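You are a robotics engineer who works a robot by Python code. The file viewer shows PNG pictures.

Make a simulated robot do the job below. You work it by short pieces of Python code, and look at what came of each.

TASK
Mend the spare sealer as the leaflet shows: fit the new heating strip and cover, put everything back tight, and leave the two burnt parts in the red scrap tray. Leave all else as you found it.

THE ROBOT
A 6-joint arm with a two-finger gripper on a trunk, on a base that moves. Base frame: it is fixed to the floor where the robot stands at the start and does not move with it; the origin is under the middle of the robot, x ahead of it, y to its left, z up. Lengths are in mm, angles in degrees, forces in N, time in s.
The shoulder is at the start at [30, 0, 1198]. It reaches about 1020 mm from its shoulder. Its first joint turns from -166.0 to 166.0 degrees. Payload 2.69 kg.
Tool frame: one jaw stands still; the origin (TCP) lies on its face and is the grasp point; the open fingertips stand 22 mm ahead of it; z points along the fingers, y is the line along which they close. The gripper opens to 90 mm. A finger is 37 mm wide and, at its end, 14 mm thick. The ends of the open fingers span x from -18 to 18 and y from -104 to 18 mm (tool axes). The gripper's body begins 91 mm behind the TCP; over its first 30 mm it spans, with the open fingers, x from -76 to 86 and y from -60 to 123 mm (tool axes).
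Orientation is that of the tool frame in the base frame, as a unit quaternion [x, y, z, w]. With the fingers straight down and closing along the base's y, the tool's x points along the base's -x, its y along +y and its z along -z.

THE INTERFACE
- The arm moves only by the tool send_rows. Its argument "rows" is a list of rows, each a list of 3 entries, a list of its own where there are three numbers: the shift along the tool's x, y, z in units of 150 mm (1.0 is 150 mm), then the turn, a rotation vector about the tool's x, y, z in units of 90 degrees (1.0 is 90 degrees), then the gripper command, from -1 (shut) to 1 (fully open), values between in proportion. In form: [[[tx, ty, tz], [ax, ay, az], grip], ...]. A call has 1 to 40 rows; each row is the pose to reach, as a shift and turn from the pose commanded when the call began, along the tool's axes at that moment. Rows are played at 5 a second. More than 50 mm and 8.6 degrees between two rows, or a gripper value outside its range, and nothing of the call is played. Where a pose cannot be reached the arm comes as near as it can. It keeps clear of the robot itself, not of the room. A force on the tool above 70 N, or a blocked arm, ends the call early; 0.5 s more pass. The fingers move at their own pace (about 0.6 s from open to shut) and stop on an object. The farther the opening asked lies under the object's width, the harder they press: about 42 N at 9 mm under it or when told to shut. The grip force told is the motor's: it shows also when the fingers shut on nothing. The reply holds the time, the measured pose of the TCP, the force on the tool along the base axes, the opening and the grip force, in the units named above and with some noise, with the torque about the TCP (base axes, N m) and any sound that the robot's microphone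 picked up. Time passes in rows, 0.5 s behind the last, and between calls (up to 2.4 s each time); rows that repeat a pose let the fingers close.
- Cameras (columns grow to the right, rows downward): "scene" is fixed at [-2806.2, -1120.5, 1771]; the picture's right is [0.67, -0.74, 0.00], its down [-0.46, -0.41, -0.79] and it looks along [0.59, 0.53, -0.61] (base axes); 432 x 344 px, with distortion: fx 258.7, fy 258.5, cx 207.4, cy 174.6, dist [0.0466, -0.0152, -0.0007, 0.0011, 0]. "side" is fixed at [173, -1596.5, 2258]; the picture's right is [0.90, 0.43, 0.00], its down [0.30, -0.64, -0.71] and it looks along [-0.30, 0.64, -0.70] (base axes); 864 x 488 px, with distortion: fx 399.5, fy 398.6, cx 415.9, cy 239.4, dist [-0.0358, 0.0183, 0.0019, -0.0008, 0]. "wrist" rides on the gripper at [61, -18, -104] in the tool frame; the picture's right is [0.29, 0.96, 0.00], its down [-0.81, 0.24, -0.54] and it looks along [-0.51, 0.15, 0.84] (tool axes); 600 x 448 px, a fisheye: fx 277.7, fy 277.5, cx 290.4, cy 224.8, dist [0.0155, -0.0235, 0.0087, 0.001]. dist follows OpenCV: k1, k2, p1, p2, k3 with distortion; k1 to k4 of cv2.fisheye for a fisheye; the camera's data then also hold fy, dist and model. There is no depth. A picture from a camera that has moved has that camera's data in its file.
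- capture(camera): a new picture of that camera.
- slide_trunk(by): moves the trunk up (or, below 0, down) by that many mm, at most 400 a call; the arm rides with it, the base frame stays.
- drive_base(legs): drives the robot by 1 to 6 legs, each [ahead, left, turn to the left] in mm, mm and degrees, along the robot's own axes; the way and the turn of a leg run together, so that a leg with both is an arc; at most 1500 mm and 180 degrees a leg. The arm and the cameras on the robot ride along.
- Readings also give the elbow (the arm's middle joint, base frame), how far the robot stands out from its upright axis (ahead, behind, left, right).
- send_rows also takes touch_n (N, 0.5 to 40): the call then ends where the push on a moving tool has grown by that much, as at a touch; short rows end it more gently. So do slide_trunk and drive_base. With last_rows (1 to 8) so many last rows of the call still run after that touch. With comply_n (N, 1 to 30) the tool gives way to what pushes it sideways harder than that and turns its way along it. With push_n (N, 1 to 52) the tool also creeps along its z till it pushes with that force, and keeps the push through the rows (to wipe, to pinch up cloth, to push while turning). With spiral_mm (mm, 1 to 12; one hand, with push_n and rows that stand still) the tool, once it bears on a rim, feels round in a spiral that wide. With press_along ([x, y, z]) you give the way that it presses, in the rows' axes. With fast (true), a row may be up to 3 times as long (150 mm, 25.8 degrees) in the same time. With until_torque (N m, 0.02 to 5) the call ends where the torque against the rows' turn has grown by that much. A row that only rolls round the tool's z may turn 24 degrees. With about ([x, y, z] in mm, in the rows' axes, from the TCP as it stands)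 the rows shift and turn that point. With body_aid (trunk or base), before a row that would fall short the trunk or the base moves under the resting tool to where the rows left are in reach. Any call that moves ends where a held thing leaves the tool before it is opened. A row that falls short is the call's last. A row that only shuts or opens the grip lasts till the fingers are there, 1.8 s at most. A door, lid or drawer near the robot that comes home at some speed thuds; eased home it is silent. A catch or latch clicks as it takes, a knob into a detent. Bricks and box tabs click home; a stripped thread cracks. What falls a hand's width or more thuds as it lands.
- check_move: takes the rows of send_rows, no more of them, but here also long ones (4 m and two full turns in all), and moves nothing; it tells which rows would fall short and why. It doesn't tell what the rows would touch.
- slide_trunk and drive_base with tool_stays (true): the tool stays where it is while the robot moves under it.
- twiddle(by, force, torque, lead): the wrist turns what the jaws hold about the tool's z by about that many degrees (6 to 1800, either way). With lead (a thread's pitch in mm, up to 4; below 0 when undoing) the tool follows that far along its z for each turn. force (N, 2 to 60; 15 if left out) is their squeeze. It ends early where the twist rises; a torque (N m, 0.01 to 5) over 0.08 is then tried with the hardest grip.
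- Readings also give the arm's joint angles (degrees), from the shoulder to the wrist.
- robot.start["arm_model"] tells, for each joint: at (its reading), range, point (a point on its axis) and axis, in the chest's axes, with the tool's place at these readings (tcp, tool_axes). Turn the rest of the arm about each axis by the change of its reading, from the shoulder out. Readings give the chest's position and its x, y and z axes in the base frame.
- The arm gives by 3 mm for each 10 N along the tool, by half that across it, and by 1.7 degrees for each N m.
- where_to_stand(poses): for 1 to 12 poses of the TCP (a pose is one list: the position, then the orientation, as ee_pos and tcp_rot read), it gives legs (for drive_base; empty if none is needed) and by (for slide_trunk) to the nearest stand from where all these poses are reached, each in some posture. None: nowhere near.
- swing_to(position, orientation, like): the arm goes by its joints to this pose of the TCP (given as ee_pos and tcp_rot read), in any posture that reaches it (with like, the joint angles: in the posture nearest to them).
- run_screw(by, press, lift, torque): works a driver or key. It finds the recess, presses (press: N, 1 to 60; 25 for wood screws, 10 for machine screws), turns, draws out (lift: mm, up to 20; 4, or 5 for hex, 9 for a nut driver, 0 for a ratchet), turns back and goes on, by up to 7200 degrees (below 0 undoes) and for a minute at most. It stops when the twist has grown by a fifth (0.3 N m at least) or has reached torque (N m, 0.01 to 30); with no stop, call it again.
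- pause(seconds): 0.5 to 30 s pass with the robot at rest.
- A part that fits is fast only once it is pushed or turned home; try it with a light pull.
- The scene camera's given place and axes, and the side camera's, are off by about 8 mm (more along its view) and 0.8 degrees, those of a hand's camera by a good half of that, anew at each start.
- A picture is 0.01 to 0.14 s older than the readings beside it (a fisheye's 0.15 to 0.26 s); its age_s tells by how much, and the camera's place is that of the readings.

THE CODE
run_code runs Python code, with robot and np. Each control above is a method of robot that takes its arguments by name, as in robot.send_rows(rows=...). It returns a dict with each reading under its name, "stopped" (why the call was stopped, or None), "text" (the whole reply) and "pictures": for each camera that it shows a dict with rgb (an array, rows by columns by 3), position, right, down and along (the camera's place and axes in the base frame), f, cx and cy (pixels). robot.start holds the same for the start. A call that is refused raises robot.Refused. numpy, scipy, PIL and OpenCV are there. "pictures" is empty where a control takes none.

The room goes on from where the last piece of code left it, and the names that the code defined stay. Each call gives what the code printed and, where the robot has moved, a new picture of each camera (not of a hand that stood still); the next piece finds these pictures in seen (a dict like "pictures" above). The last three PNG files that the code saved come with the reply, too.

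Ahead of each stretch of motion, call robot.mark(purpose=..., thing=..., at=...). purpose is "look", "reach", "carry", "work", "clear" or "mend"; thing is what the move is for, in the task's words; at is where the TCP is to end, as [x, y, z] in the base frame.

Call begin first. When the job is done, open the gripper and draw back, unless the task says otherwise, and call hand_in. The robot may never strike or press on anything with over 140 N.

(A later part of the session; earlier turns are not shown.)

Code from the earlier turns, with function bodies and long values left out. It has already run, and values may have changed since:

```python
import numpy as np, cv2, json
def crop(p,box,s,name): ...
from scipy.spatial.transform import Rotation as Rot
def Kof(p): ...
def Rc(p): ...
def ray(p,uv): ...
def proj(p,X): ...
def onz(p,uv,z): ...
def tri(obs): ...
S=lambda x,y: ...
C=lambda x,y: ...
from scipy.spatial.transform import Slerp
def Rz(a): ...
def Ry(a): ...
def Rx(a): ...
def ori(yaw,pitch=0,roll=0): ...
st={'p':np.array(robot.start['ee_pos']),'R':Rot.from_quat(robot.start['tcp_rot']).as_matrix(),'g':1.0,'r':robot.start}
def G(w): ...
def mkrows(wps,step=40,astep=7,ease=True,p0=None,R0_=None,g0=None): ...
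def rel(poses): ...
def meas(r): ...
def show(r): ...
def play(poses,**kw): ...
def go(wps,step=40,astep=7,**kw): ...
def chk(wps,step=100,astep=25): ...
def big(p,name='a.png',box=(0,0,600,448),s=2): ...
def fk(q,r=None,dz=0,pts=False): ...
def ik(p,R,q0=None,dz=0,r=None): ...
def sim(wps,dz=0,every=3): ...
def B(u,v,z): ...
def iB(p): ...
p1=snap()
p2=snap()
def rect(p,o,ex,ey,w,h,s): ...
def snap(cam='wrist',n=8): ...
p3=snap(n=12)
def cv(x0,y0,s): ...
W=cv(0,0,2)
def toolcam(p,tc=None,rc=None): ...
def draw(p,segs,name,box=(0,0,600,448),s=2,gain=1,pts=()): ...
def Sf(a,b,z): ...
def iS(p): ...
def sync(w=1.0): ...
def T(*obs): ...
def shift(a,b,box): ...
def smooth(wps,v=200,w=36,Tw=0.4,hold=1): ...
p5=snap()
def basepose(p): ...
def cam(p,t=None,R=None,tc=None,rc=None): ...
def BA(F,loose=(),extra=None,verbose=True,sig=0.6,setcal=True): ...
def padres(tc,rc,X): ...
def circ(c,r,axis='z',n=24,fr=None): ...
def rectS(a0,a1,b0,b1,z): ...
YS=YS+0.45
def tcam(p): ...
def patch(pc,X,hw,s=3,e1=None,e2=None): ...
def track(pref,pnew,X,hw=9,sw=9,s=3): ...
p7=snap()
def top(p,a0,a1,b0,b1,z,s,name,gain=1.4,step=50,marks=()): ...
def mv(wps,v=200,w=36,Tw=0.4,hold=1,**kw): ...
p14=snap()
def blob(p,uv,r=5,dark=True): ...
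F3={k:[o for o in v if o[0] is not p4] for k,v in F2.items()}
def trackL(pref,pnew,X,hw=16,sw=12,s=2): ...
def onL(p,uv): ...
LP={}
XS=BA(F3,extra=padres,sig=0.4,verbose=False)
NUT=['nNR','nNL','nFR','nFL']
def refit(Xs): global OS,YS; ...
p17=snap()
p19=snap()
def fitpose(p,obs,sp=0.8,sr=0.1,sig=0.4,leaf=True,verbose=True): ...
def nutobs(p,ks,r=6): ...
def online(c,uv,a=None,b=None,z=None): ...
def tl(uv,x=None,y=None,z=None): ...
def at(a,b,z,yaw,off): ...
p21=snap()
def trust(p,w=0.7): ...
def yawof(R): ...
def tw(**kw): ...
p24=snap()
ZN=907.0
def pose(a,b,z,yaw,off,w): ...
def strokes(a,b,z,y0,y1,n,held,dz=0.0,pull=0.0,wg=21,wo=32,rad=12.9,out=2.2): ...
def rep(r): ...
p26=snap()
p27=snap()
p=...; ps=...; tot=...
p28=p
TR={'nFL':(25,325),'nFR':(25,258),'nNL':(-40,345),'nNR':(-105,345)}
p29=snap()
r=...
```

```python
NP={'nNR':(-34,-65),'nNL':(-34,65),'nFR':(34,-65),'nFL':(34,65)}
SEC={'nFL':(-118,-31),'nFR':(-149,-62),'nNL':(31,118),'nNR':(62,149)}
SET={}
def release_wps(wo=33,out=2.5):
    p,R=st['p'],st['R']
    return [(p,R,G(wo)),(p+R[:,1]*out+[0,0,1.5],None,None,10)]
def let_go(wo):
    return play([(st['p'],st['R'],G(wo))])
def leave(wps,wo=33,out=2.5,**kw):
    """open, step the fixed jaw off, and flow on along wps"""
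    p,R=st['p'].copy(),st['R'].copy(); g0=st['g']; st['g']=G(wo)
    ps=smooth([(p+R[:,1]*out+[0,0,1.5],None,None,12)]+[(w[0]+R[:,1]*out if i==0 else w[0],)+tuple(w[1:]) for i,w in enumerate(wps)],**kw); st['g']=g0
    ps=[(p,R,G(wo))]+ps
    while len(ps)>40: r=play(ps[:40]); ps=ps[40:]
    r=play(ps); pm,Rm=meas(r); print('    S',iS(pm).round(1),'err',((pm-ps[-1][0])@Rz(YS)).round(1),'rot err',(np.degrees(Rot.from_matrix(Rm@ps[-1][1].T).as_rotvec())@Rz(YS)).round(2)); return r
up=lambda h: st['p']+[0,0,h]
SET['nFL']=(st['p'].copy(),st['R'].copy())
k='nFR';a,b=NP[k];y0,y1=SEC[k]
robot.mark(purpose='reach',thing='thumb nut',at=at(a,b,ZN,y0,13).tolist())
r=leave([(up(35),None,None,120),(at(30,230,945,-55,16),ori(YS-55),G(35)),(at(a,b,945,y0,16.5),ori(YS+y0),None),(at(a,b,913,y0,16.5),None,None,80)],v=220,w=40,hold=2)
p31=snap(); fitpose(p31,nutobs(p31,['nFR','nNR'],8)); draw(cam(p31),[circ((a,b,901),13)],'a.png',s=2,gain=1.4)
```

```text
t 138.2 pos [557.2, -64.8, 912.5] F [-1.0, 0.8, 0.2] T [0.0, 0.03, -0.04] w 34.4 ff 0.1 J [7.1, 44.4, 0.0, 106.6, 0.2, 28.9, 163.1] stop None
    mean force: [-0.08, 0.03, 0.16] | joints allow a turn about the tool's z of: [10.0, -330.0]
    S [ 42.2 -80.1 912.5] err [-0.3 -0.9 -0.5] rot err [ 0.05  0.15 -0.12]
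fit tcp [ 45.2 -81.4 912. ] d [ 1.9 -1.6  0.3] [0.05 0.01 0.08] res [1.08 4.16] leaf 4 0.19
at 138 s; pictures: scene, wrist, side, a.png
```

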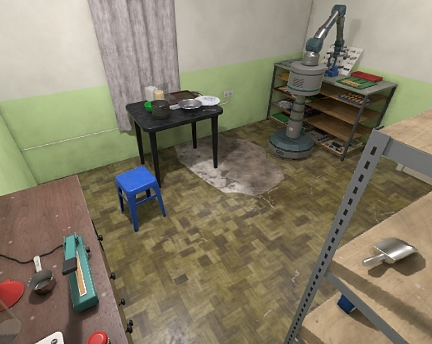

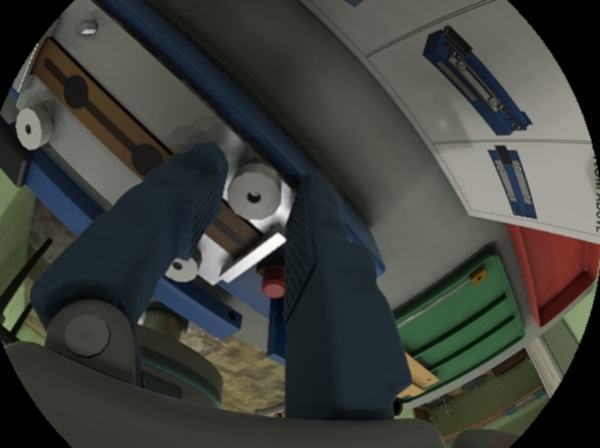

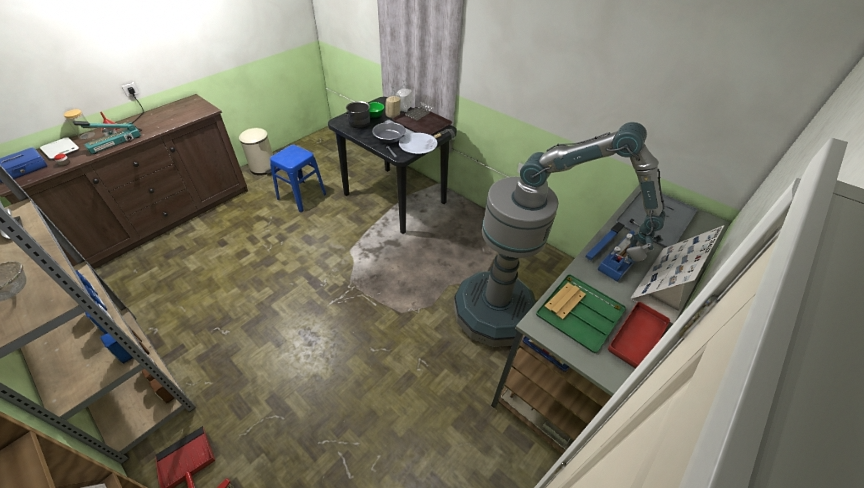

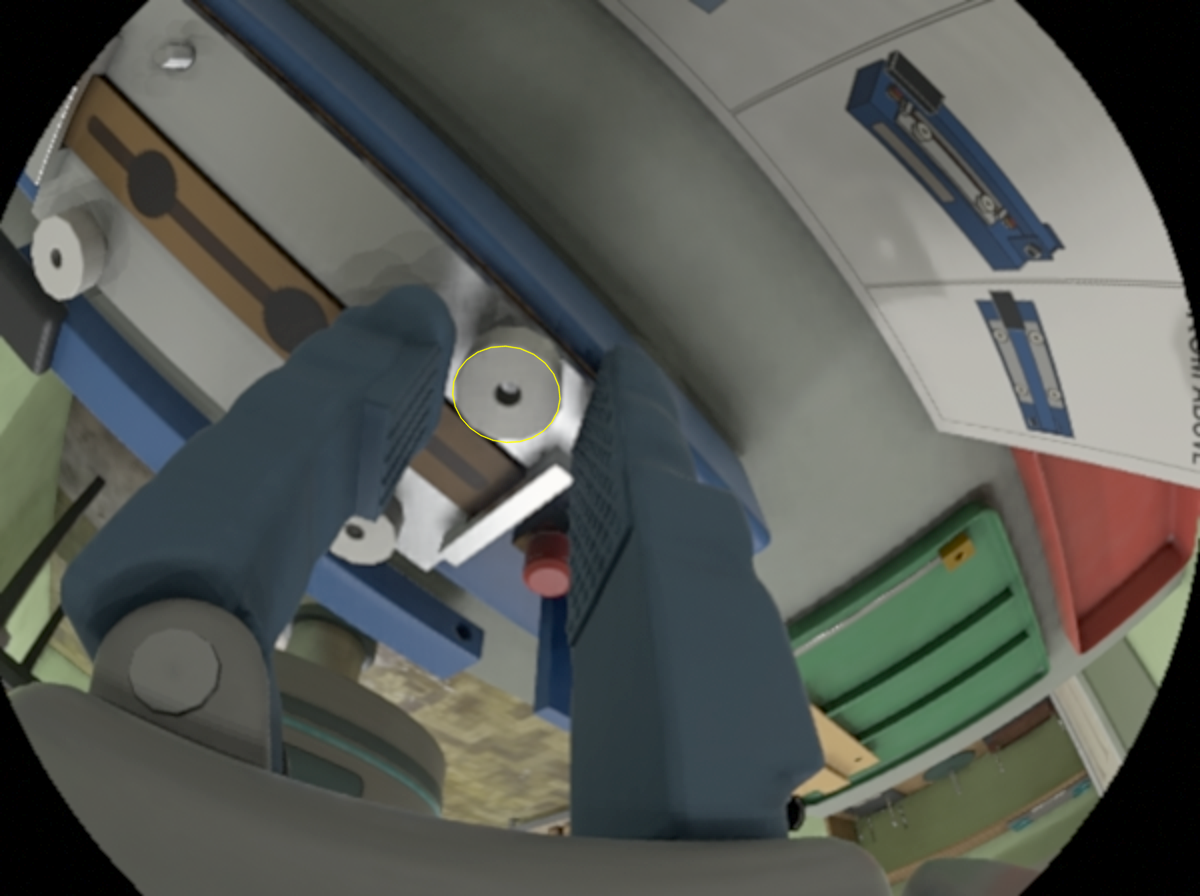

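```python
def hole(p,X,r=3.0,sw=3.0,s=6):
    """centre of a dark round hole of radius r in the level plane through X; pixel and offset"""
    hw=r+sw+3; g=cv2.cvtColor(patch(cam(p),X,hw,s),cv2.COLOR_RGB2GRAY).astype(np.float32); g=cv2.GaussianBlur(g,(0,0),1.0)
    t=np.linspace(0,2*np.pi,32,endpoint=False);cs=np.c_[np.cos(t),np.sin(t)]
    def sc(c):
        a=(c+hw+cs*(r+0.7))*s;b=(c+hw+cs*(r-0.7))*s
        A=cv2.remap(g,a[:,:1].astype(np.float32),a[:,1:].astype(np.float32),cv2.INTER_LINEAR);B_=cv2.remap(g,b[:,:1].astype(np.float32),b[:,1:].astype(np.float32),cv2.INTER_LINEAR)
        d=(A-B_)/(A+10); return float(np.mean(np.sign(d)*np.sqrt(np.abs(d))))
    best=max(((sc(np.array([x,y])),x,y) for x in np.arange(-sw,sw+.01,.4) for y in np.arange(-sw,sw+.01,.4)))
    best=max(((sc(np.array([x,y])),x,y) for x in best[1]+np.arange(-.4,.41,.1) for y in best[2]+np.arange(-.4,.41,.1)))
    off=np.array([-best[2],-best[1],0]); return proj(cam(p),X+Rz(YS)@off),off[:2],best[0]
def nutobs(p,ks,r=None):
    o=[]
    for k in ks:
        uv,off,sc=hole(p,XS[k],sw=4)
        if sc>0.3: o.append((XS[k],uv))
    return o
vis={id(p1):NUT,id(p2):NUT,id(p3):['nFR','nFL'],id(p5):['nNR','nNL'],id(p7):['nNR','nNL'],id(p14):NUT,id(p19):['nNL','nFL','nNR'],id(p21):NUT,id(p24):['nNL','nFL','nNR'],id(p26):['nNL','nNR'],id(p27):['nNL','nNR'],id(p31):['nFR','nNR','nNL'],id(p17):['nNL','nFL']}
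allp=[p1,p2,p3,p5,p7,p14,p19,p21,p24,p26,p27,p31,p17]
F4={k:list(v) for k,v in F3.items()}
for k in NUT: F4[k]=[]
for p in allp:
    for k in vis[id(p)]:
        uv,off,sc=hole(p,XS[k])
        if sc>0.3 and not(p is p1 and k!='nNR'): F4[k].append((p,uv))
        if p is p31: print(k,off,round(sc,2))
for p in (p19,p21,p24,p26,p27,p31,p17):
    for k in LP:
        uv0=proj(cam(p),XS[k])
        if not(5<uv0[0]<595 and 5<uv0[1]<440): continue
        u,sc=trackL(F3[k][0][0],p,XS[k],sw=7)
        if sc>0.92: F4[k].append((p,u))
F4['stripF'].append((p31,blob(p31,W(959,553),3)))
XS4=BA(F4,extra=padres,sig=0.4,verbose=True)
```

```text
nFR [ 0.6 -0.2] 0.67
nNR [ 1.4 -0.7] 0.75
nNL [ 0.6 -0.6] 0.75
mount [ 1.58 -2.45 -2.7  -0.23 -0.33 -0.54] +- [0.39 0.4  2.42 0.06 0.06 0.08] cost 54.2 dof 267
pic 0 [-0.06 -1.72 -0.48  0.    0.03  0.01]
pic 1 [-0.61  0.77 -0.29 -0.07 -0.12 -0.06]
pic 2 [-1.05 -0.34  0.32  0.01  0.1  -0.04]
pic 3 [ 0.3   0.88 -0.41  0.01  0.07 -0.03]
pic 4 [-0.14 -0.47  0.34 -0.01 -0.03 -0.03]
pic 5 [-0.46  0.98  0.13 -0.05  0.07  0.05]
pic 6 [ 0.15 -0.55  0.37 -0.01  0.03  0.01]
pic 7 [ 0.08  0.08 -0.04  0.03 -0.04  0.07]
pic 8 [-0.07  0.14  0.06  0.01 -0.03  0.07]
pic 9 [ 0.18 -1.11  0.38 -0.01 -0.03 -0.01]
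pic 10 [-0.12  0.04 -0.35  0.01 -0.04 -0.04]
pic 11 [ 0.38  0.24  0.1   0.02  0.06 -0.07]
pic 12 [ 0.12  0.4  -0.95  0.06  0.02  0.  ]
pic 13 [ 0.78 -0.23  0.62 -0.04 -0.05  0.04]
pic 14 [ 0.62 -0.06  0.33 -0.04 -0.03  0.04]
pic 15 [-0.21  0.43 -0.23  0.03  0.04  0.03]
nNR [-33.9 -64.4 900.2] [0.3 0.7 0.2 0.3 0.4 0.2 0.3 0.2 0.1 0.2]
nNL [-34.3  65.3 900. ] [0.2 0.2 0.2 0.1 0.  0.1 0.4 0.2 0.3 0.1 0.3]
nFR [ 33.8 -64.5 899.9] [0.1 0.1 0.1 0.2 0.1]
nFL [ 33.6  65.6 900. ] [0.1 0.2 0.2 0.2 0.  0.5 0.4]
cheekFR [  23.7 -174.2  931.3] [0.5 0.5 0.3]
cheekFL [  22.9 -132.6  931.2] [0.6 0.4 0.5]
bodyFR [  49.8 -176.6  874.4] [0.2 0.3 0.1]
bodyFL [ 48.7 138.7 874. ] [0.2 0.2]
bodyNL [-51.2 138.6 872.4] [0.3 0.6 0.1 0.5]
handleF [ 16.5 155.7 933.8] [0.4 0.1 0.1 0.3]
handleN [-17.8 157.  931.9] [0.9 0.4 0.1 0.7]
frameFR [ 44.6 -97.3 883.3] [0.1 0.1]
frameFL [ 44.  100.6 881.9] [0.1 0.1]
leafBR [ 137.6 -227.3  824.4] [0.4 0.3 0.2 0.2]
leafBL [110.3 191.9 825.5] [0.7 0.4 0.5 0.4]
stripF [ 118.1 -315.7  832.6] [0.1 0.2 0.1]
bodyNR [ -50.4 -176.8  874.4] [0.1 0.1]
bodyNRb [ -50.6 -177.2  826.4] [0.1 0.1]
frameNR [-45.  -96.6 881.4] [0. 0.]
rib1F [ 33.  461.7 825.3] [0.1 0.1]
rib1N [-67.9 448.7 827.4] [0.5 0.2]
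rib2F [ 26.6 538.3 827.1] [0.2 0.1]
rib2N [-71.5 528.7 827.5] [0. 0.]
stripN [-110.8 -332.3  832.2] [0.1 0.2 0.1 0.1 0.1]
covNL [ -92.7 -387.5  836.4] [0.  0.1 0.  0.  0.1 0.1]
covFL [ -24.8 -388.2  835.9] [0.  0.1 0.1 0.  0.1 0. ]
covFR [ -25.4 -518.3  836.2] [0.2 0.4 0.3]
covNR [ -92.5 -517.9  835.7] [0.3 0.1 0.4]
l7 [179.6  99.5 933.7] [0.  0.1 0.1 0. ]
l8 [184.5  19.1 933.7] [0.1 0.1 0.  0.  0. ]
lpin [187.  -38.7 932. ] [0.1 0.  0.1 0.1 0.1]
lk [150.3 -18.6 871.1] [0.1 0.  0.1 0.1 0.2 0.2 0.3 0.2]
l6 [143.6 161.7 877.3] [0.1 0.1 0.1 0.1 0.1 0.  0.1 0.  0.2 0.1 0.2]
lh [149.5  91.8 880.2] [0.  0.2 0.1 0.1 0.2 0.1 0.1 0.1]
l9 [160.4 -68.8 883.8] [0.2 0.4 0.2 0.1 0.2 0.2 0.2 0.1]
l3 [217.   13.1 988.6] [0.2 0.1 0.1 0.2]
l3b [ 226.   -30.3 1000.4] [0.2 0.1 0.  0.1]
lnut [178.4 121.9 933.7] [0.2 0.1 0.1]
lfa [ 164.3 -151.5  881.9] [0.2 0.1 0.2 0.1 0.1 0.1 0.1 0.  0. ]
lfb [ 166.5 -204.1  880.4] [0.3 0.2 0.2 0.1 0.1 0.1 0.2 0.1]
lfr [ 195.7 -152.8  938.7] [0.1 0.1]
l9b [ 171.  -121.6  896.5] [0.1 0.1 0.1 0.2 0.  0.  0.1 0.1 0.1]
at 138 s; pictures: none, as the robot has not moved
```

```python
XS=XS4; F3=F4; refit([XS[k] for k in NUT])
print(iS(p31['fit'][0]),iS(st['p']))
def trustR(p,w=0.6): st['R']=Slerp([0,1],Rot.from_matrix([st['R'],p['fit'][1]]))(w).as_matrix()
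def loosen(k):
    a,b=NP[k];y0,y1=SEC[k]
    robot.mark(purpose='work',thing='thumb nut',at=at(a,b,ZN,y1,13).tolist())
    ps=smooth([(at(a,b,ZN,y0,15),ori(YS+y0),G(33)),(at(a,b,ZN,y0,12.9),None,None,10)],v=25,Tw=0.2,hold=1)
    ps+=[pose(a,b,ZN,y0,12.9,20)]
    ps+=[pose(a,b,ZN,yy,12.9,20) for yy in y0+np.array([3,8,15,23,31.5,40,48.5,57,65.5,74,81,85,87])]; ps+=[ps[-1]]*3
    r=play(ps,until_torque=0.55); rep(r); return r
trust(p31,0.85); trustR(p31)
r=loosen('nFR')
p32=snap(); fitpose(p32,nutobs(p32,['nFR','nNR'])); draw(cam(p32),[circ((34,-65,900),13)],'a.png',s=2,gain=1.4)
```

```text
shift [-0.22  0.48] turn 0.1
[ 43.89 -81.33 912.08] [ 42.57 -79.69 913.  ]
t 142.8 pos [567.4, -44.7, 906.0] F [0.9, -3.7, 1.5] T [-0.02, -0.03, 0.05] w 25.6 ff 24.4 J [4.7, 45.5, 0.0, 105.1, -0.4, 29.1, 78.6] stop None
    mean force: [0.7, -3.77, 0.41] | joints allow a turn about the tool's z of: [90.0, -250.0]
    yaw -61.8 centre [ 33.2 -64.3 906. ] meanF(S) [ 2.  -3.3  0.4]
fit tcp [ 44.7 -58.1 906. ] d [-0.3  0.8 -0.9] [ 0.01 -0.14 -0.11] res [0.72 0.76] leaf 5 0.09
at 143 s; pictures: scene, wrist, side, a.png
```

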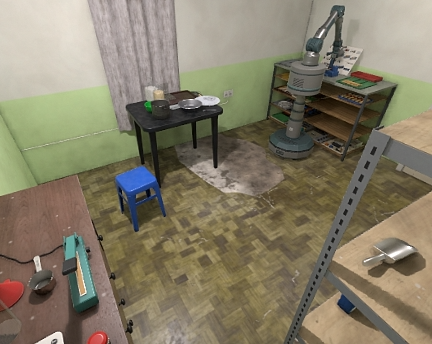

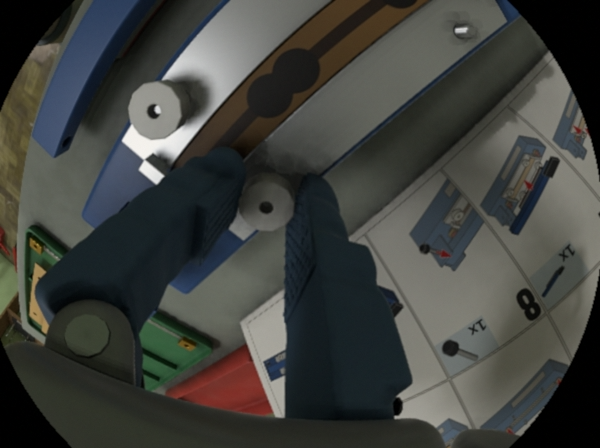

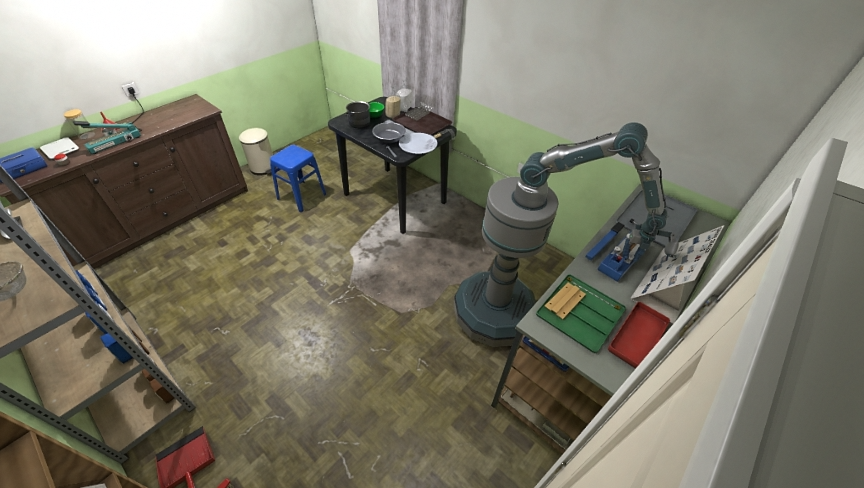

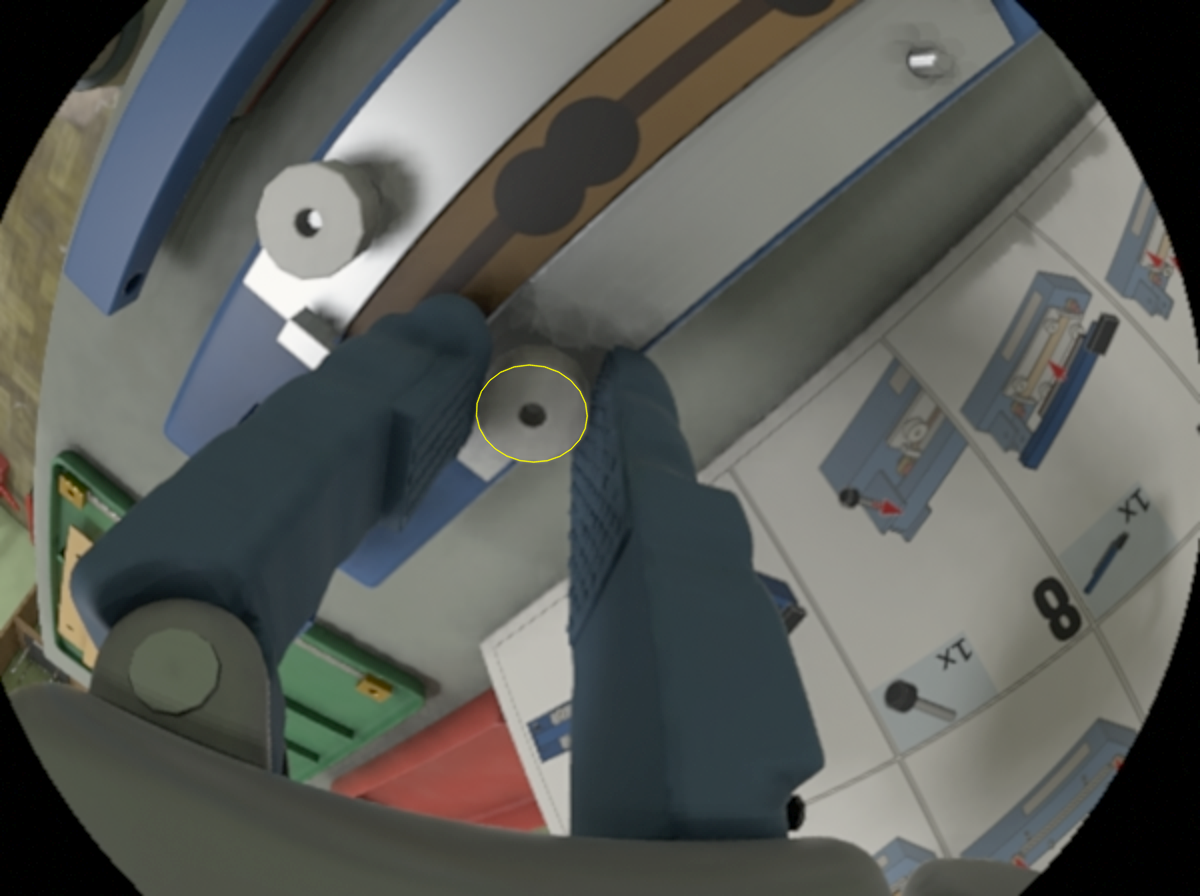

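```python
st['p']=st['p']+Rz(YS)@[-0.7,0.9,-0.9]
def strokes(a,b,z,y0,y1,n,held,dz=0.0,pull=0.0,wg=21,wo=32,rad=12.9,out=2.2,tail=0):
    fr=[0.208,0.5,0.792,1.0]; ps=[]; zz=z
    for k in range(n):
        if held or k>0:
            cur=ps[-1] if ps else (st['p'],st['R'],st['g'])
            ps.append((cur[0],cur[1],G(wo)))
            ps+=[pose(a,b,zz,y1+(y0-y1)*f,rad+(out if f<1 else out*0.4),wo) for f in fr]
        ps.append(pose(a,b,zz,y0,rad,wo)); ps.append(pose(a,b,zz,y0,rad,wg))
        last=k==n-1
        ps+=[pose(a,b,zz+f*(dz+(pull if last else 0)),y0+(y1-y0)*f,rad,wg) for f in fr]
        if not last or tail: ps.append(ps[-1])
        zz+=dz
    return ps+[ps[-1]]*tail
def spinoff(k):
    a,b=NP[k];y0,y1=SEC[k]
    for i in range(4):
        z=ZN+0.2+0.4*i
        r=play(strokes(a,b,z,y0,y1,3,True,dz=0.13,pull=3.0 if i==3 else 0,tail=3 if i==3 else 0),fast=True); rep(r)
        if r['stopped']: return r
    return r
r=spinoff('nFR')
p33=snap(); fitpose(p33,nutobs(p33,['nNR'])); draw(cam(p33),[circ((34,-65,900),13)],'a.png',(170,100,370,300),5,1.8)
def nutz(p,k,z=905):
    c=cam(p); uv,off,sc=hole(p,Sf(*NP[k],z)); o=iS(c['position']);d=ray(c,uv)@Rz(YS); t=(np.array(NP[k])-o[:2])@d[:2]/(d[:2]@d[:2]); return (o+d*t).round(1),round(sc,2)
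print(nutz(p33,'nFR'))
```

```text
t 152.4 pos [567.0, -46.2, 907.7] F [-0.9, -3.1, 0.4] T [0.02, -0.08, 0.02] w 25.0 ff 20.9 J [4.8, 45.3, 0.0, 105.2, -0.3, 29.1, 78.6] stop None
    joints allow a turn about the tool's z of: [90.0, -250.0]
    yaw -61.9 centre [ 33.4 -65.8 907.7] meanF(S) None
t 161.6 pos [567.5, -45.2, 908.9] F [-0.7, -2.5, 0.4] T [0.03, -0.04, 0.03] w 25.7 ff 21.3 J [4.9, 45.4, 0.0, 105.0, 0.1, 29.5, 78.1] stop None
    joints allow a turn about the tool's z of: [90.0, -250.0]
    yaw -61.9 centre [ 33.5 -64.7 908.9] meanF(S) None
t 170.3 pos [567.0, -44.8, 910.1] F [-2.0, -0.5, 1.5] T [-0.04, 0.02, -0.02] w 25.7 ff 21.2 J [4.8, 45.2, 0.0, 105.1, -0.3, 29.5, 78.5] stop None
    joints allow a turn about the tool's z of: [90.0, -250.0]
    yaw -61.9 centre [ 32.9 -64.5 910.1] meanF(S) None
t 179.8 pos [566.1, -45.0, 913.2] F [0.3, 0.0, -1.1] T [-0.02, -0.03, -0.05] w 25.3 ff 19.4 J [4.7, 44.8, 0.0, 105.3, -0.4, 29.7, 78.7] stop None
    mean force: [-0.33, -0.19, -0.08] | joints allow a turn about the tool's z of: [90.0, -250.0]
    yaw -62.0 centre [ 32.1 -65.  913.2] meanF(S) [-0.2 -0.3 -0.1]
fit tcp [ 44.8 -58.3 912. ] d [ 0.7  1.3 -0.3] [-0.04 -0.08 -0.1 ] res [0.44] leaf 4 0.18
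(array([ 34.4, -64.7, 904.6]), 0.78)
at 180 s; pictures: scene, wrist, side, a.png
```

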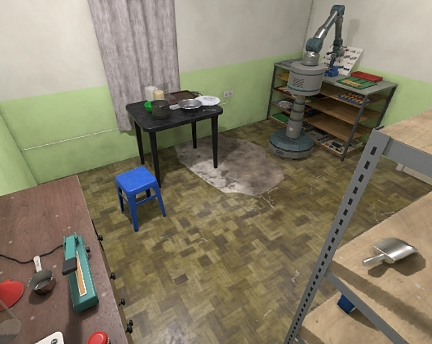

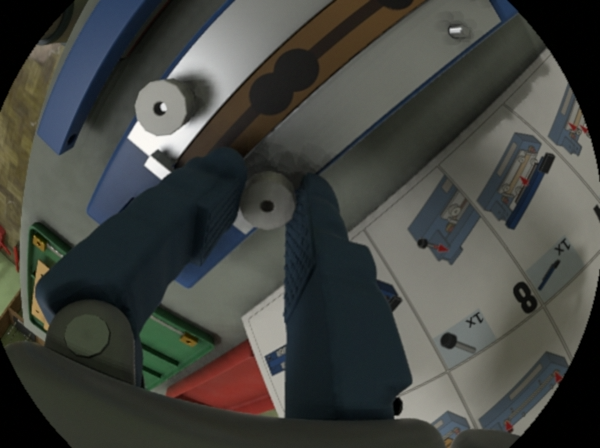

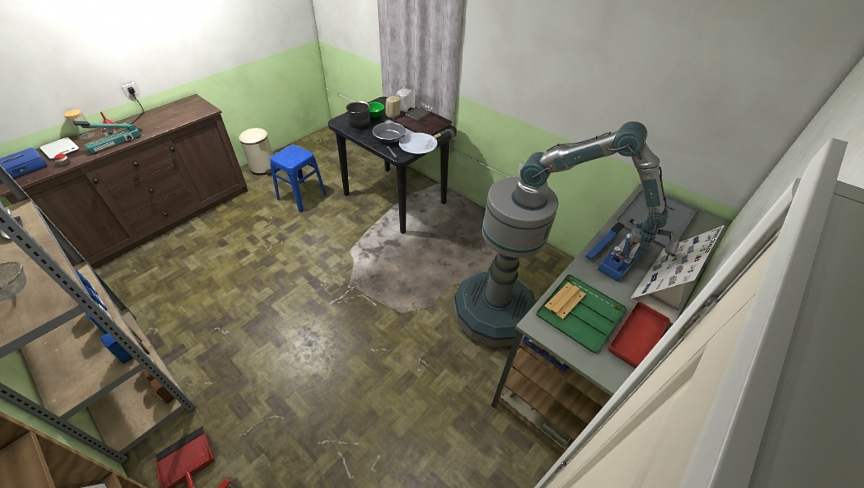

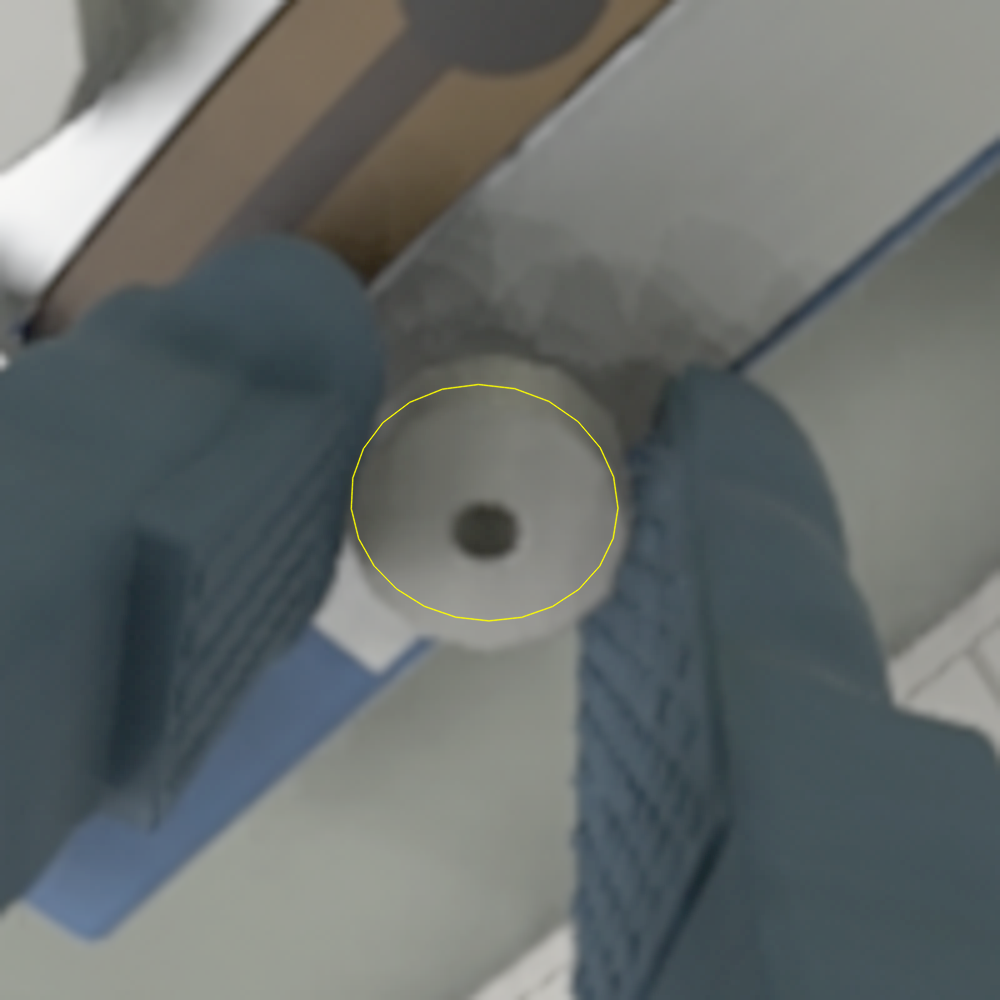

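```python
TR['nFR']=(42,262)
def stow(k,yaw=None):
    a,b=NP[k]; y1=SEC[k][1]; yaw=y1 if yaw is None else yaw; ta,tb=TR[k]
    robot.mark(purpose='carry',thing='thumb nut',at=at(ta,tb,846,yaw,12.9).tolist())
    r=mv([(st['p']+[0,0,16],None,None,35),(at(a,b+10,945,y1,12.9),None,None,100),(at(ta,tb-30,925,yaw,12.9),ori(YS+yaw),None),(at(ta,tb,885,yaw,12.9),None,None),(at(ta,tb,854,yaw,12.9),None,None,90)],v=230,w=40,hold=0)
    r=mv([(at(ta,tb,840,yaw,12.9),None,None)],v=9,touch_n=2.5,hold=1,Tw=0.2)
    SET[k]=(st['p'].copy(),st['R'].copy()); return r
trust(p33,0.7)
r=stow('nFR')
p34=snap(); draw(cam(p34),[],'a.png',s=2,gain=1.4)
```

```text
t 183.8 pos [691.7, 256.8, 853.8] F [-0.8, -1.0, -0.2] T [0.01, -0.02, 0.0] w 25.3 ff 19.8 J [-21.2, 69.2, 0.0, 60.8, -0.3, 49.9, 104.6] stop None
    joints allow a turn about the tool's z of: [60.0, -270.0]
    S [ 51.8 267.8 853.8] err [-1.6 -0.2 -0.2] rot err [-0.25 -0.03 -0.05] F(S) [-0.4 -1.2 -0.2]
t 185.7 pos [693.1, 255.4, 846.8] F [0.0, 0.8, 0.0] T [0.0, -0.01, 0.02] w 25.3 ff 20.1 J [-21.2, 70.0, 0.0, 60.1, -0.3, 49.8, 104.6] stop stopped in row 7: the force on the tool changed by as much as was asked; the commanded pose now lies on the row's line, as far along as the tool got
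    joints allow a turn about the tool's z of: [60.0, -270.0] | stopped in row 7: the force on the tool changed by as much as was asked; the commanded pose now lies on the row's line, as far along as the tool got
    S [ 53.6 267.  846.8] err [ 0.2 -1.   6.8] rot err [-0.36  0.01 -0.05] F(S) [-0.3  0.7  0. ]
at 186 s; pictures: scene, wrist, side, a.png
```

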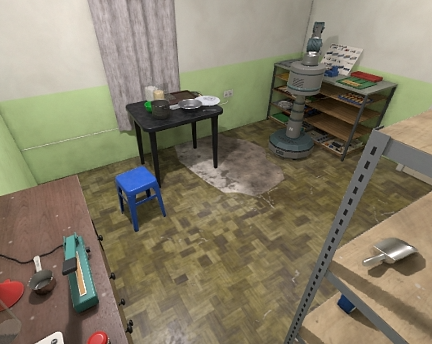

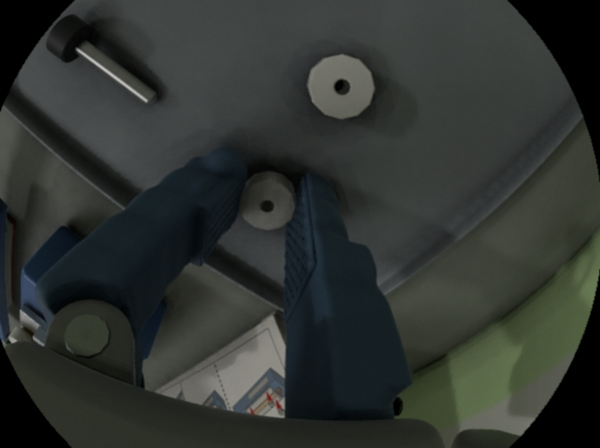

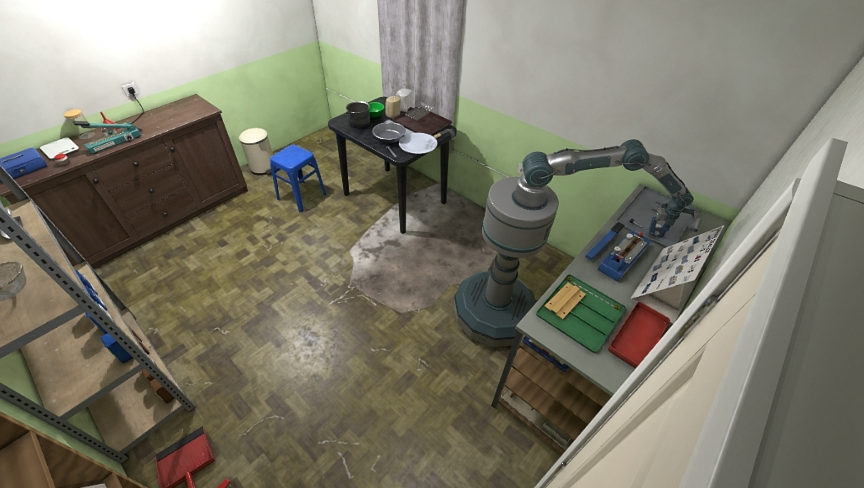

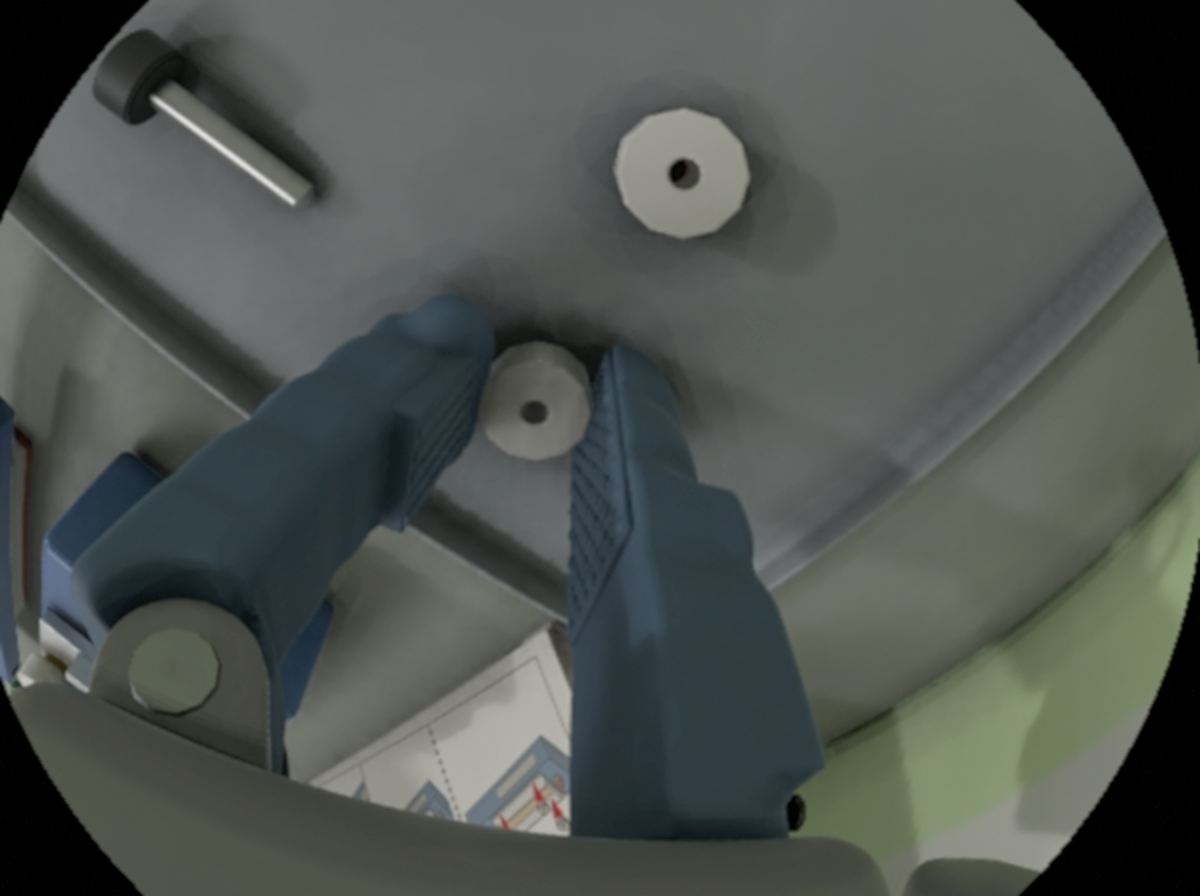

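```python
def to_nut(k,via):
    a,b=NP[k];y0,y1=SEC[k]
    robot.mark(purpose='reach',thing='thumb nut',at=at(a,b,ZN,y0,13).tolist())
    return leave([(up(35),None,None,120)]+via+[(at(a,b,945,y0,15.8),ori(YS+y0),G(35)),(at(a,b,913,y0,15.8),None,None,70)],v=220,w=40,hold=2)
st['R']=Rot.from_rotvec(np.radians(Rz(YS)@[-0.2,0,0])).as_matrix()@st['R']
r=to_nut('nNL',[(at(25,220,940,-35,15),ori(YS-35),G(35))])
p35=snap(); fitpose(p35,nutobs(p35,['nNL','nNR'])); draw(cam(p35),[circ((-34,65,900),13)],'a.png',s=2,gain=1.4)
```

```text
t 190.7 pos [534.9, 113.1, 913.7] F [0.3, 0.3, 1.0] T [-0.01, 0.01, 0.01] w 34.5 ff 0.0 J [-12.6, 43.0, 0.0, 109.5, 0.1, 27.1, 2.4] stop None
    mean force: [-0.03, 0.38, -0.16] | joints allow a turn about the tool's z of: [170.0, -170.0]
    S [-42.6  77.3 913.7] err [-0.5 -1.3  0.7] rot err [0.1  0.05 0.24]
fit tcp [-42.4  76.3 913.3] d [-0.3 -0.5  0. ] [-0.02 -0.02  0.03] res [0.24 0.16] leaf 2 0.07
at 191 s; pictures: scene, wrist, side, a.png
```

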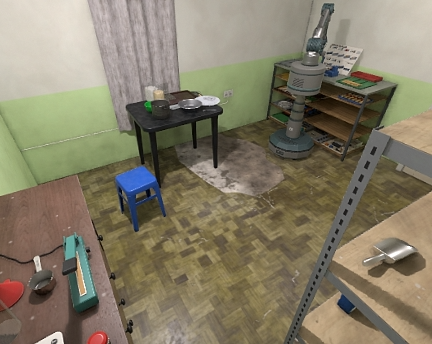

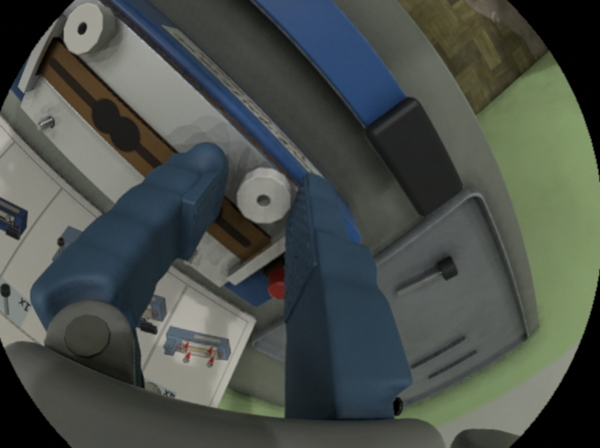

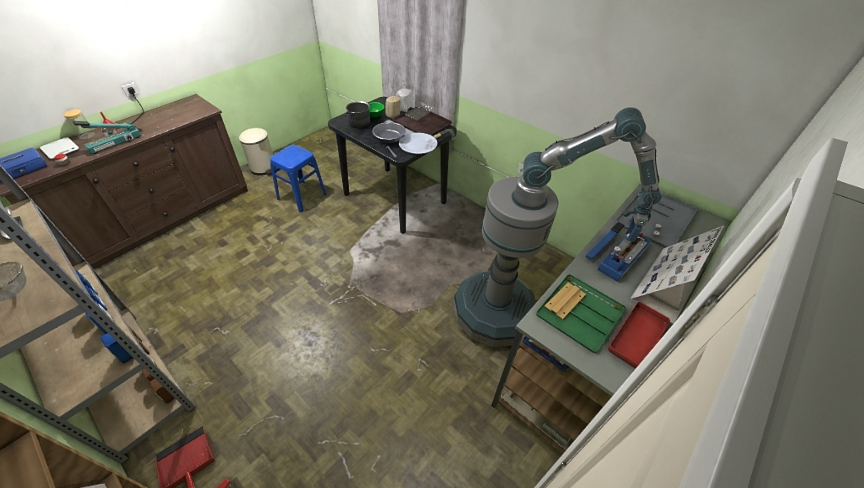

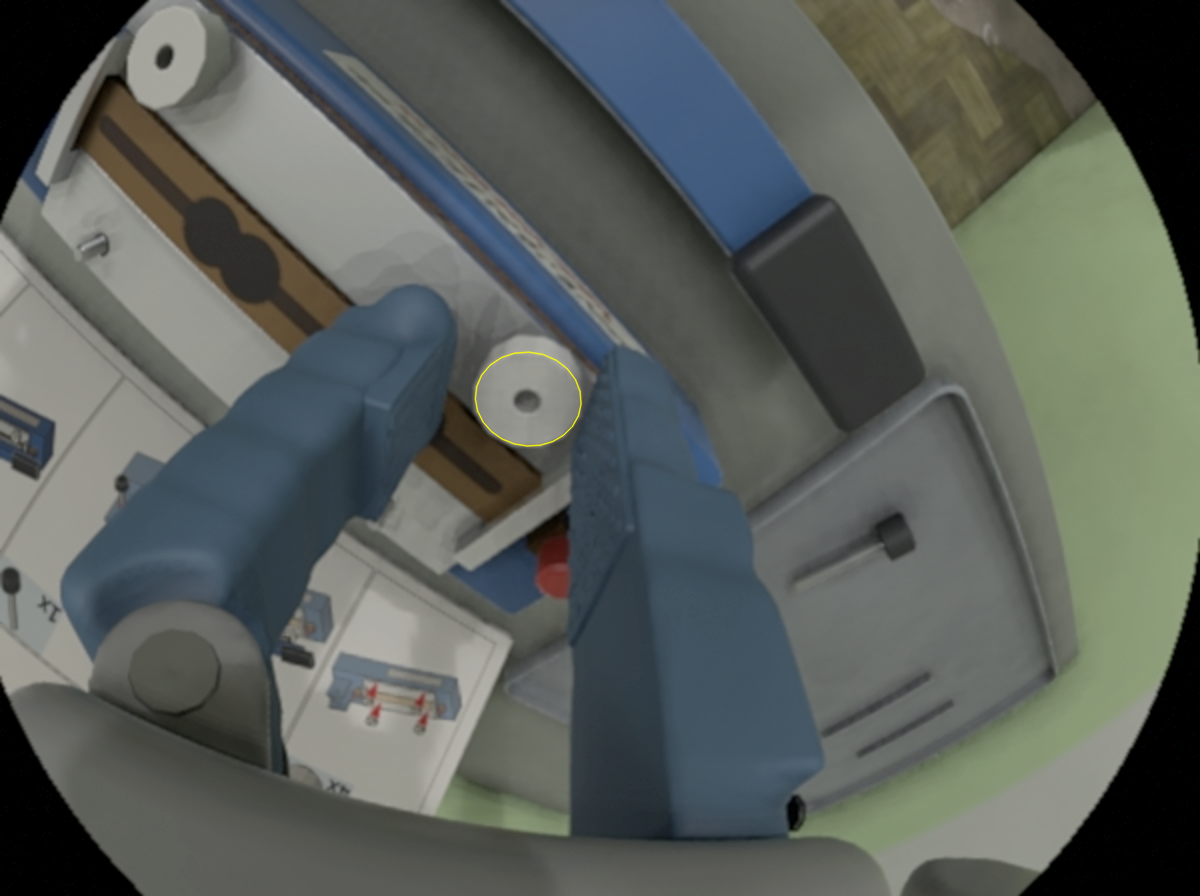

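```python
trust(p35,0.85); trustR(p35)
r=loosen('nNL')
def recentre(k,r,p,zt):
    """after a stroke with the nut held: update the tracked command from the picture and the side force"""
    a,b=NP[k]; t,R=p['fit']; F_=np.array(r.get('mean force',r['force']))
    cmd=t-F_*np.array([.15,.15,.3]); d=cmd-st['p']; print('    cmd offset',(d@Rz(YS)).round(1)); st['p']=st['p']+d*np.array([.6,.6,.7])
p36=snap(); fitpose(p36,nutobs(p36,['nNL','nNR']))
if not r['stopped']:
    recentre('nNL',r,p36,ZN)
    r=spinoff('nNL')
p37=snap(); fitpose(p37,nutobs(p37,['nNR'])); draw(cam(p37),[circ((-34,65,900),13)],'a.png',s=2,gain=1.4); print(nutz(p37,'nNL'))
```

```text
t 195.4 pos [526.1, 97.7, 907.0] F [-1.3, 0.0, 3.4] T [0.0, -0.03, 0.0] w 25.6 ff 24.5 J [-11.0, 43.0, 0.0, 111.6, 0.1, 25.3, -86.0] stop None
    mean force: [-1.55, -0.17, 2.96] | joints allow a turn about the tool's z of: [260.0, -80.0]
    yaw 118.0 centre [-33.9  65.8 907. ] meanF(S) [-1.4 -0.7  3. ]
fit tcp [-44.1  58.2 906.2] d [ 0.2 -1.4 -0.4] [ 0.03 -0.01  0.13] res [0.44 0.4 ] leaf 0 
    cmd offset [ 1.5 -0.6 -1.6]
t 204.7 pos [526.4, 98.2, 907.7] F [0.3, -2.3, -0.6] T [-0.02, 0.08, -0.09] w 25.3 ff 19.8 J [-11.1, 42.7, 0.0, 111.9, -0.1, 25.1, -85.5] stop None
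    joints allow a turn about the tool's z of: [260.0, -80.0]
    yaw 117.8 centre [-33.8  66.3 907.7] meanF(S) None
t 213.7 pos [525.4, 96.1, 908.5] F [0.3, -2.3, 0.4] T [-0.04, 0.03, -0.02] w 25.7 ff 20.9 J [-11.1, 42.6, 0.0, 111.8, 0.0, 25.3, -85.7] stop None
    joints allow a turn about the tool's z of: [260.0, -80.0]
    yaw 118.0 centre [-34.   64.  908.5] meanF(S) None
t 222.8 pos [525.8, 96.2, 908.4] F [-1.1, -1.3, -0.5] T [-0.05, -0.03, -0.04] w 25.1 ff 20.0 J [-11.0, 42.7, 0.0, 111.8, 0.6, 25.4, -86.2] stop None
    joints allow a turn about the tool's z of: [260.0, -80.0]
    yaw 117.7 centre [-33.6  64.2 908.4] meanF(S) None
t 232.3 pos [525.6, 98.1, 912.4] F [-0.3, -0.5, -0.1] T [-0.02, 0.0, -0.01] w 25.7 ff 20.2 J [-11.1, 42.2, 0.0, 112.0, 0.2, 25.4, -85.9] stop None
    mean force: [0.04, -0.01, 0.39] | joints allow a turn about the tool's z of: [260.0, -80.0]
    yaw 117.9 centre [-34.5  66.  912.4] meanF(S) [0.  0.  0.4]
fit tcp [-43.9  59.3 912.1] d [ 1.3 -0.1 -0.2] [ 0.01 -0.01  0.04] res [0.12] leaf 0 
(array([-33.4,  65.5, 905.8]), 0.58)
at 232 s; pictures: scene, wrist, side, a.png
```

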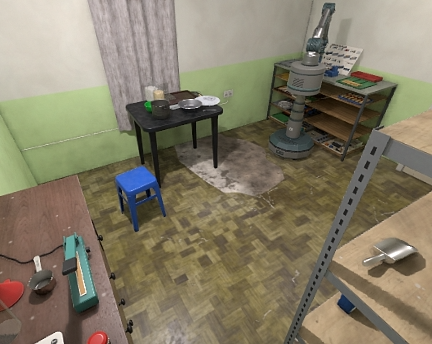

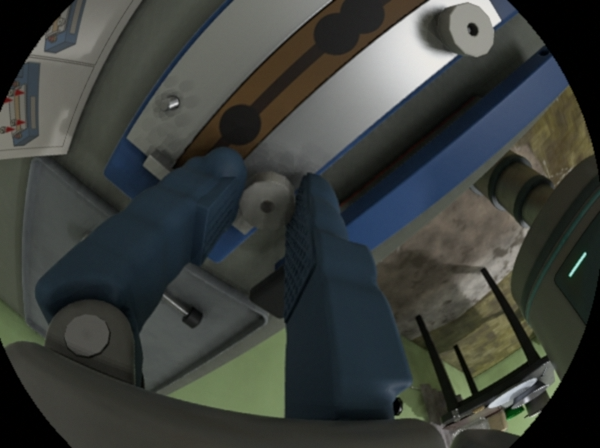

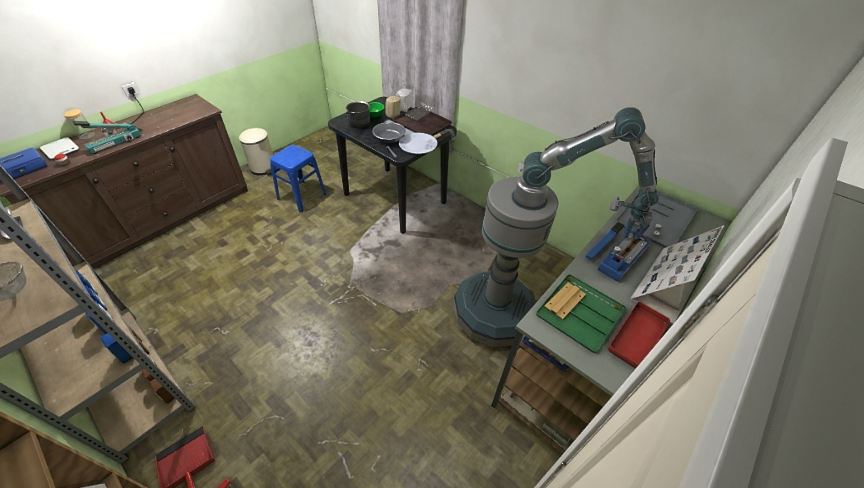

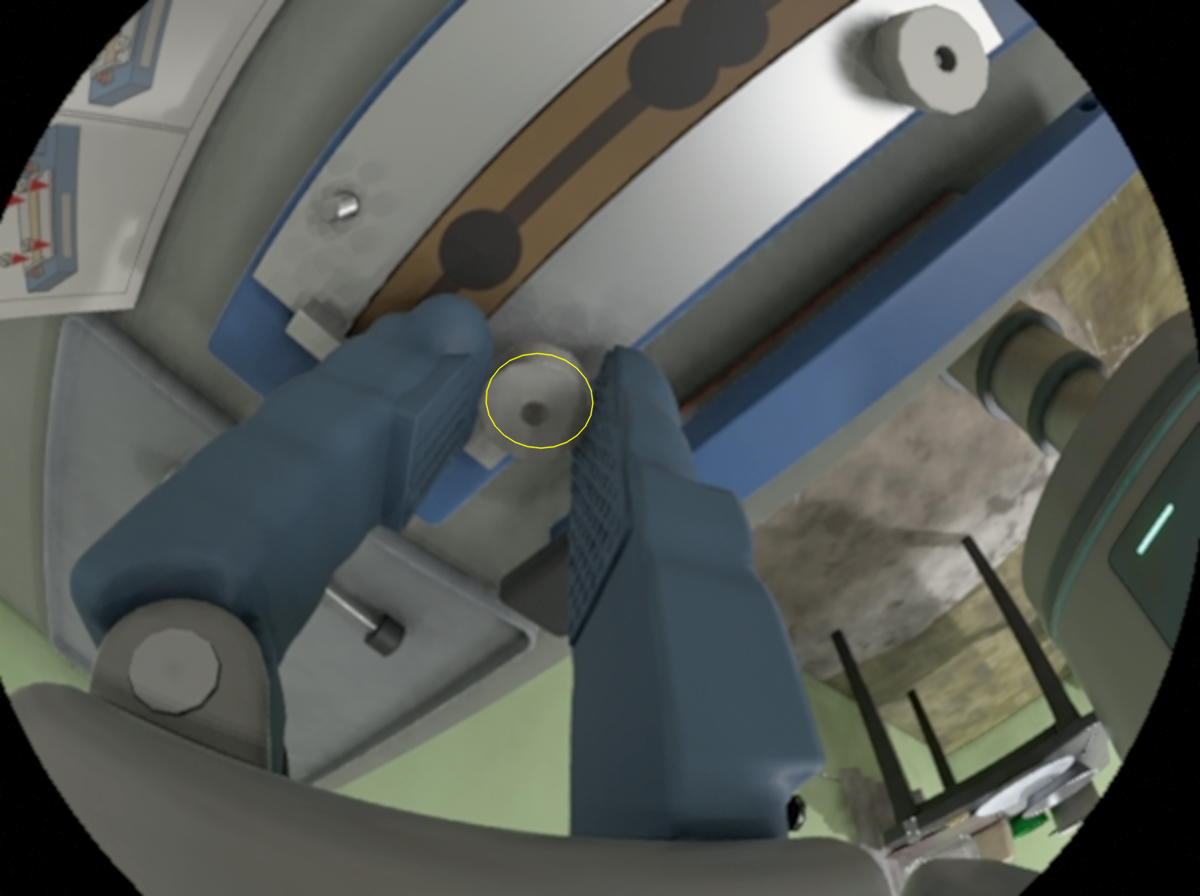

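```python
TR['nNL']=(-40,355); TR['nNR']=(-106,345)
trust(p37,0.6)
r=stow('nNL',90)
p38=snap(); draw(cam(p38),[],'a.png',s=1.5,gain=1.4)
if r['stopped']:
    r=to_nut('nNR',[(at(-40,250,940,82,15),ori(YS+82),G(35))])
    p39=snap(); fitpose(p39,nutobs(p39,['nNR'])); draw(cam(p39),[circ((-34,-65,900),13)],'b.png',s=2,gain=1.4)
```

```text
t 235.5 pos [626.6, 377.9, 855.1] F [0.1, -0.3, 1.4] T [-0.01, 0.01, 0.02] w 25.7 ff 20.3 J [-32.5, 68.4, 0.0, 62.4, -0.2, 48.9, -36.1] stop None
    joints allow a turn about the tool's z of: [210.0, -130.0]
    S [-52.6 357.3 855.1] err [0.3 2.3 1.1] rot err [ 0.03 -0.16 -0.05] F(S) [ 0.2 -0.2  1.4]
t 237.3 pos [626.1, 376.1, 847.1] F [-0.2, -0.3, -0.2] T [0.0, 0.03, 0.03] w 25.7 ff 20.1 J [-32.4, 69.0, 0.0, 62.5, -0.2, 48.2, -36.2] stop stopped in row 7: the force on the tool changed by as much as was asked; the commanded pose now lies on the row's line, as far along as the tool got
    joints allow a turn about the tool's z of: [210.0, -130.0] | stopped in row 7: the force on the tool changed by as much as was asked; the commanded pose now lies on the row's line, as far along as the tool got
    S [-52.4 355.5 847.1] err [0.5 0.5 7.1] rot err [ 0.03 -0.16 -0.05] F(S) [-0.1 -0.4 -0.2]
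t 242.7 pos [481.0, -9.5, 911.8] F [0.2, -0.1, -0.3] T [0.0, -0.03, 0.0] w 34.5 ff 0.1 J [1.2, 38.4, 0.0, 121.9, -0.2, 19.4, -41.7] stop None
    mean force: [-0.28, 0.01, -0.31] | joints allow a turn about the tool's z of: [210.0, -130.0]
    S [-48.7 -56.5 911.8] err [-0.8  1.1 -1.2] rot err [-0.01 -0.16 -0.  ]
fit tcp [-48.3 -57.7 911.2] d [-0.1 -1.3 -0.6] [ 0.01  0.03 -0.07] res [0.] leaf 1 0.15
at 243 s; pictures: scene, wrist, side, a.png, b.png
```

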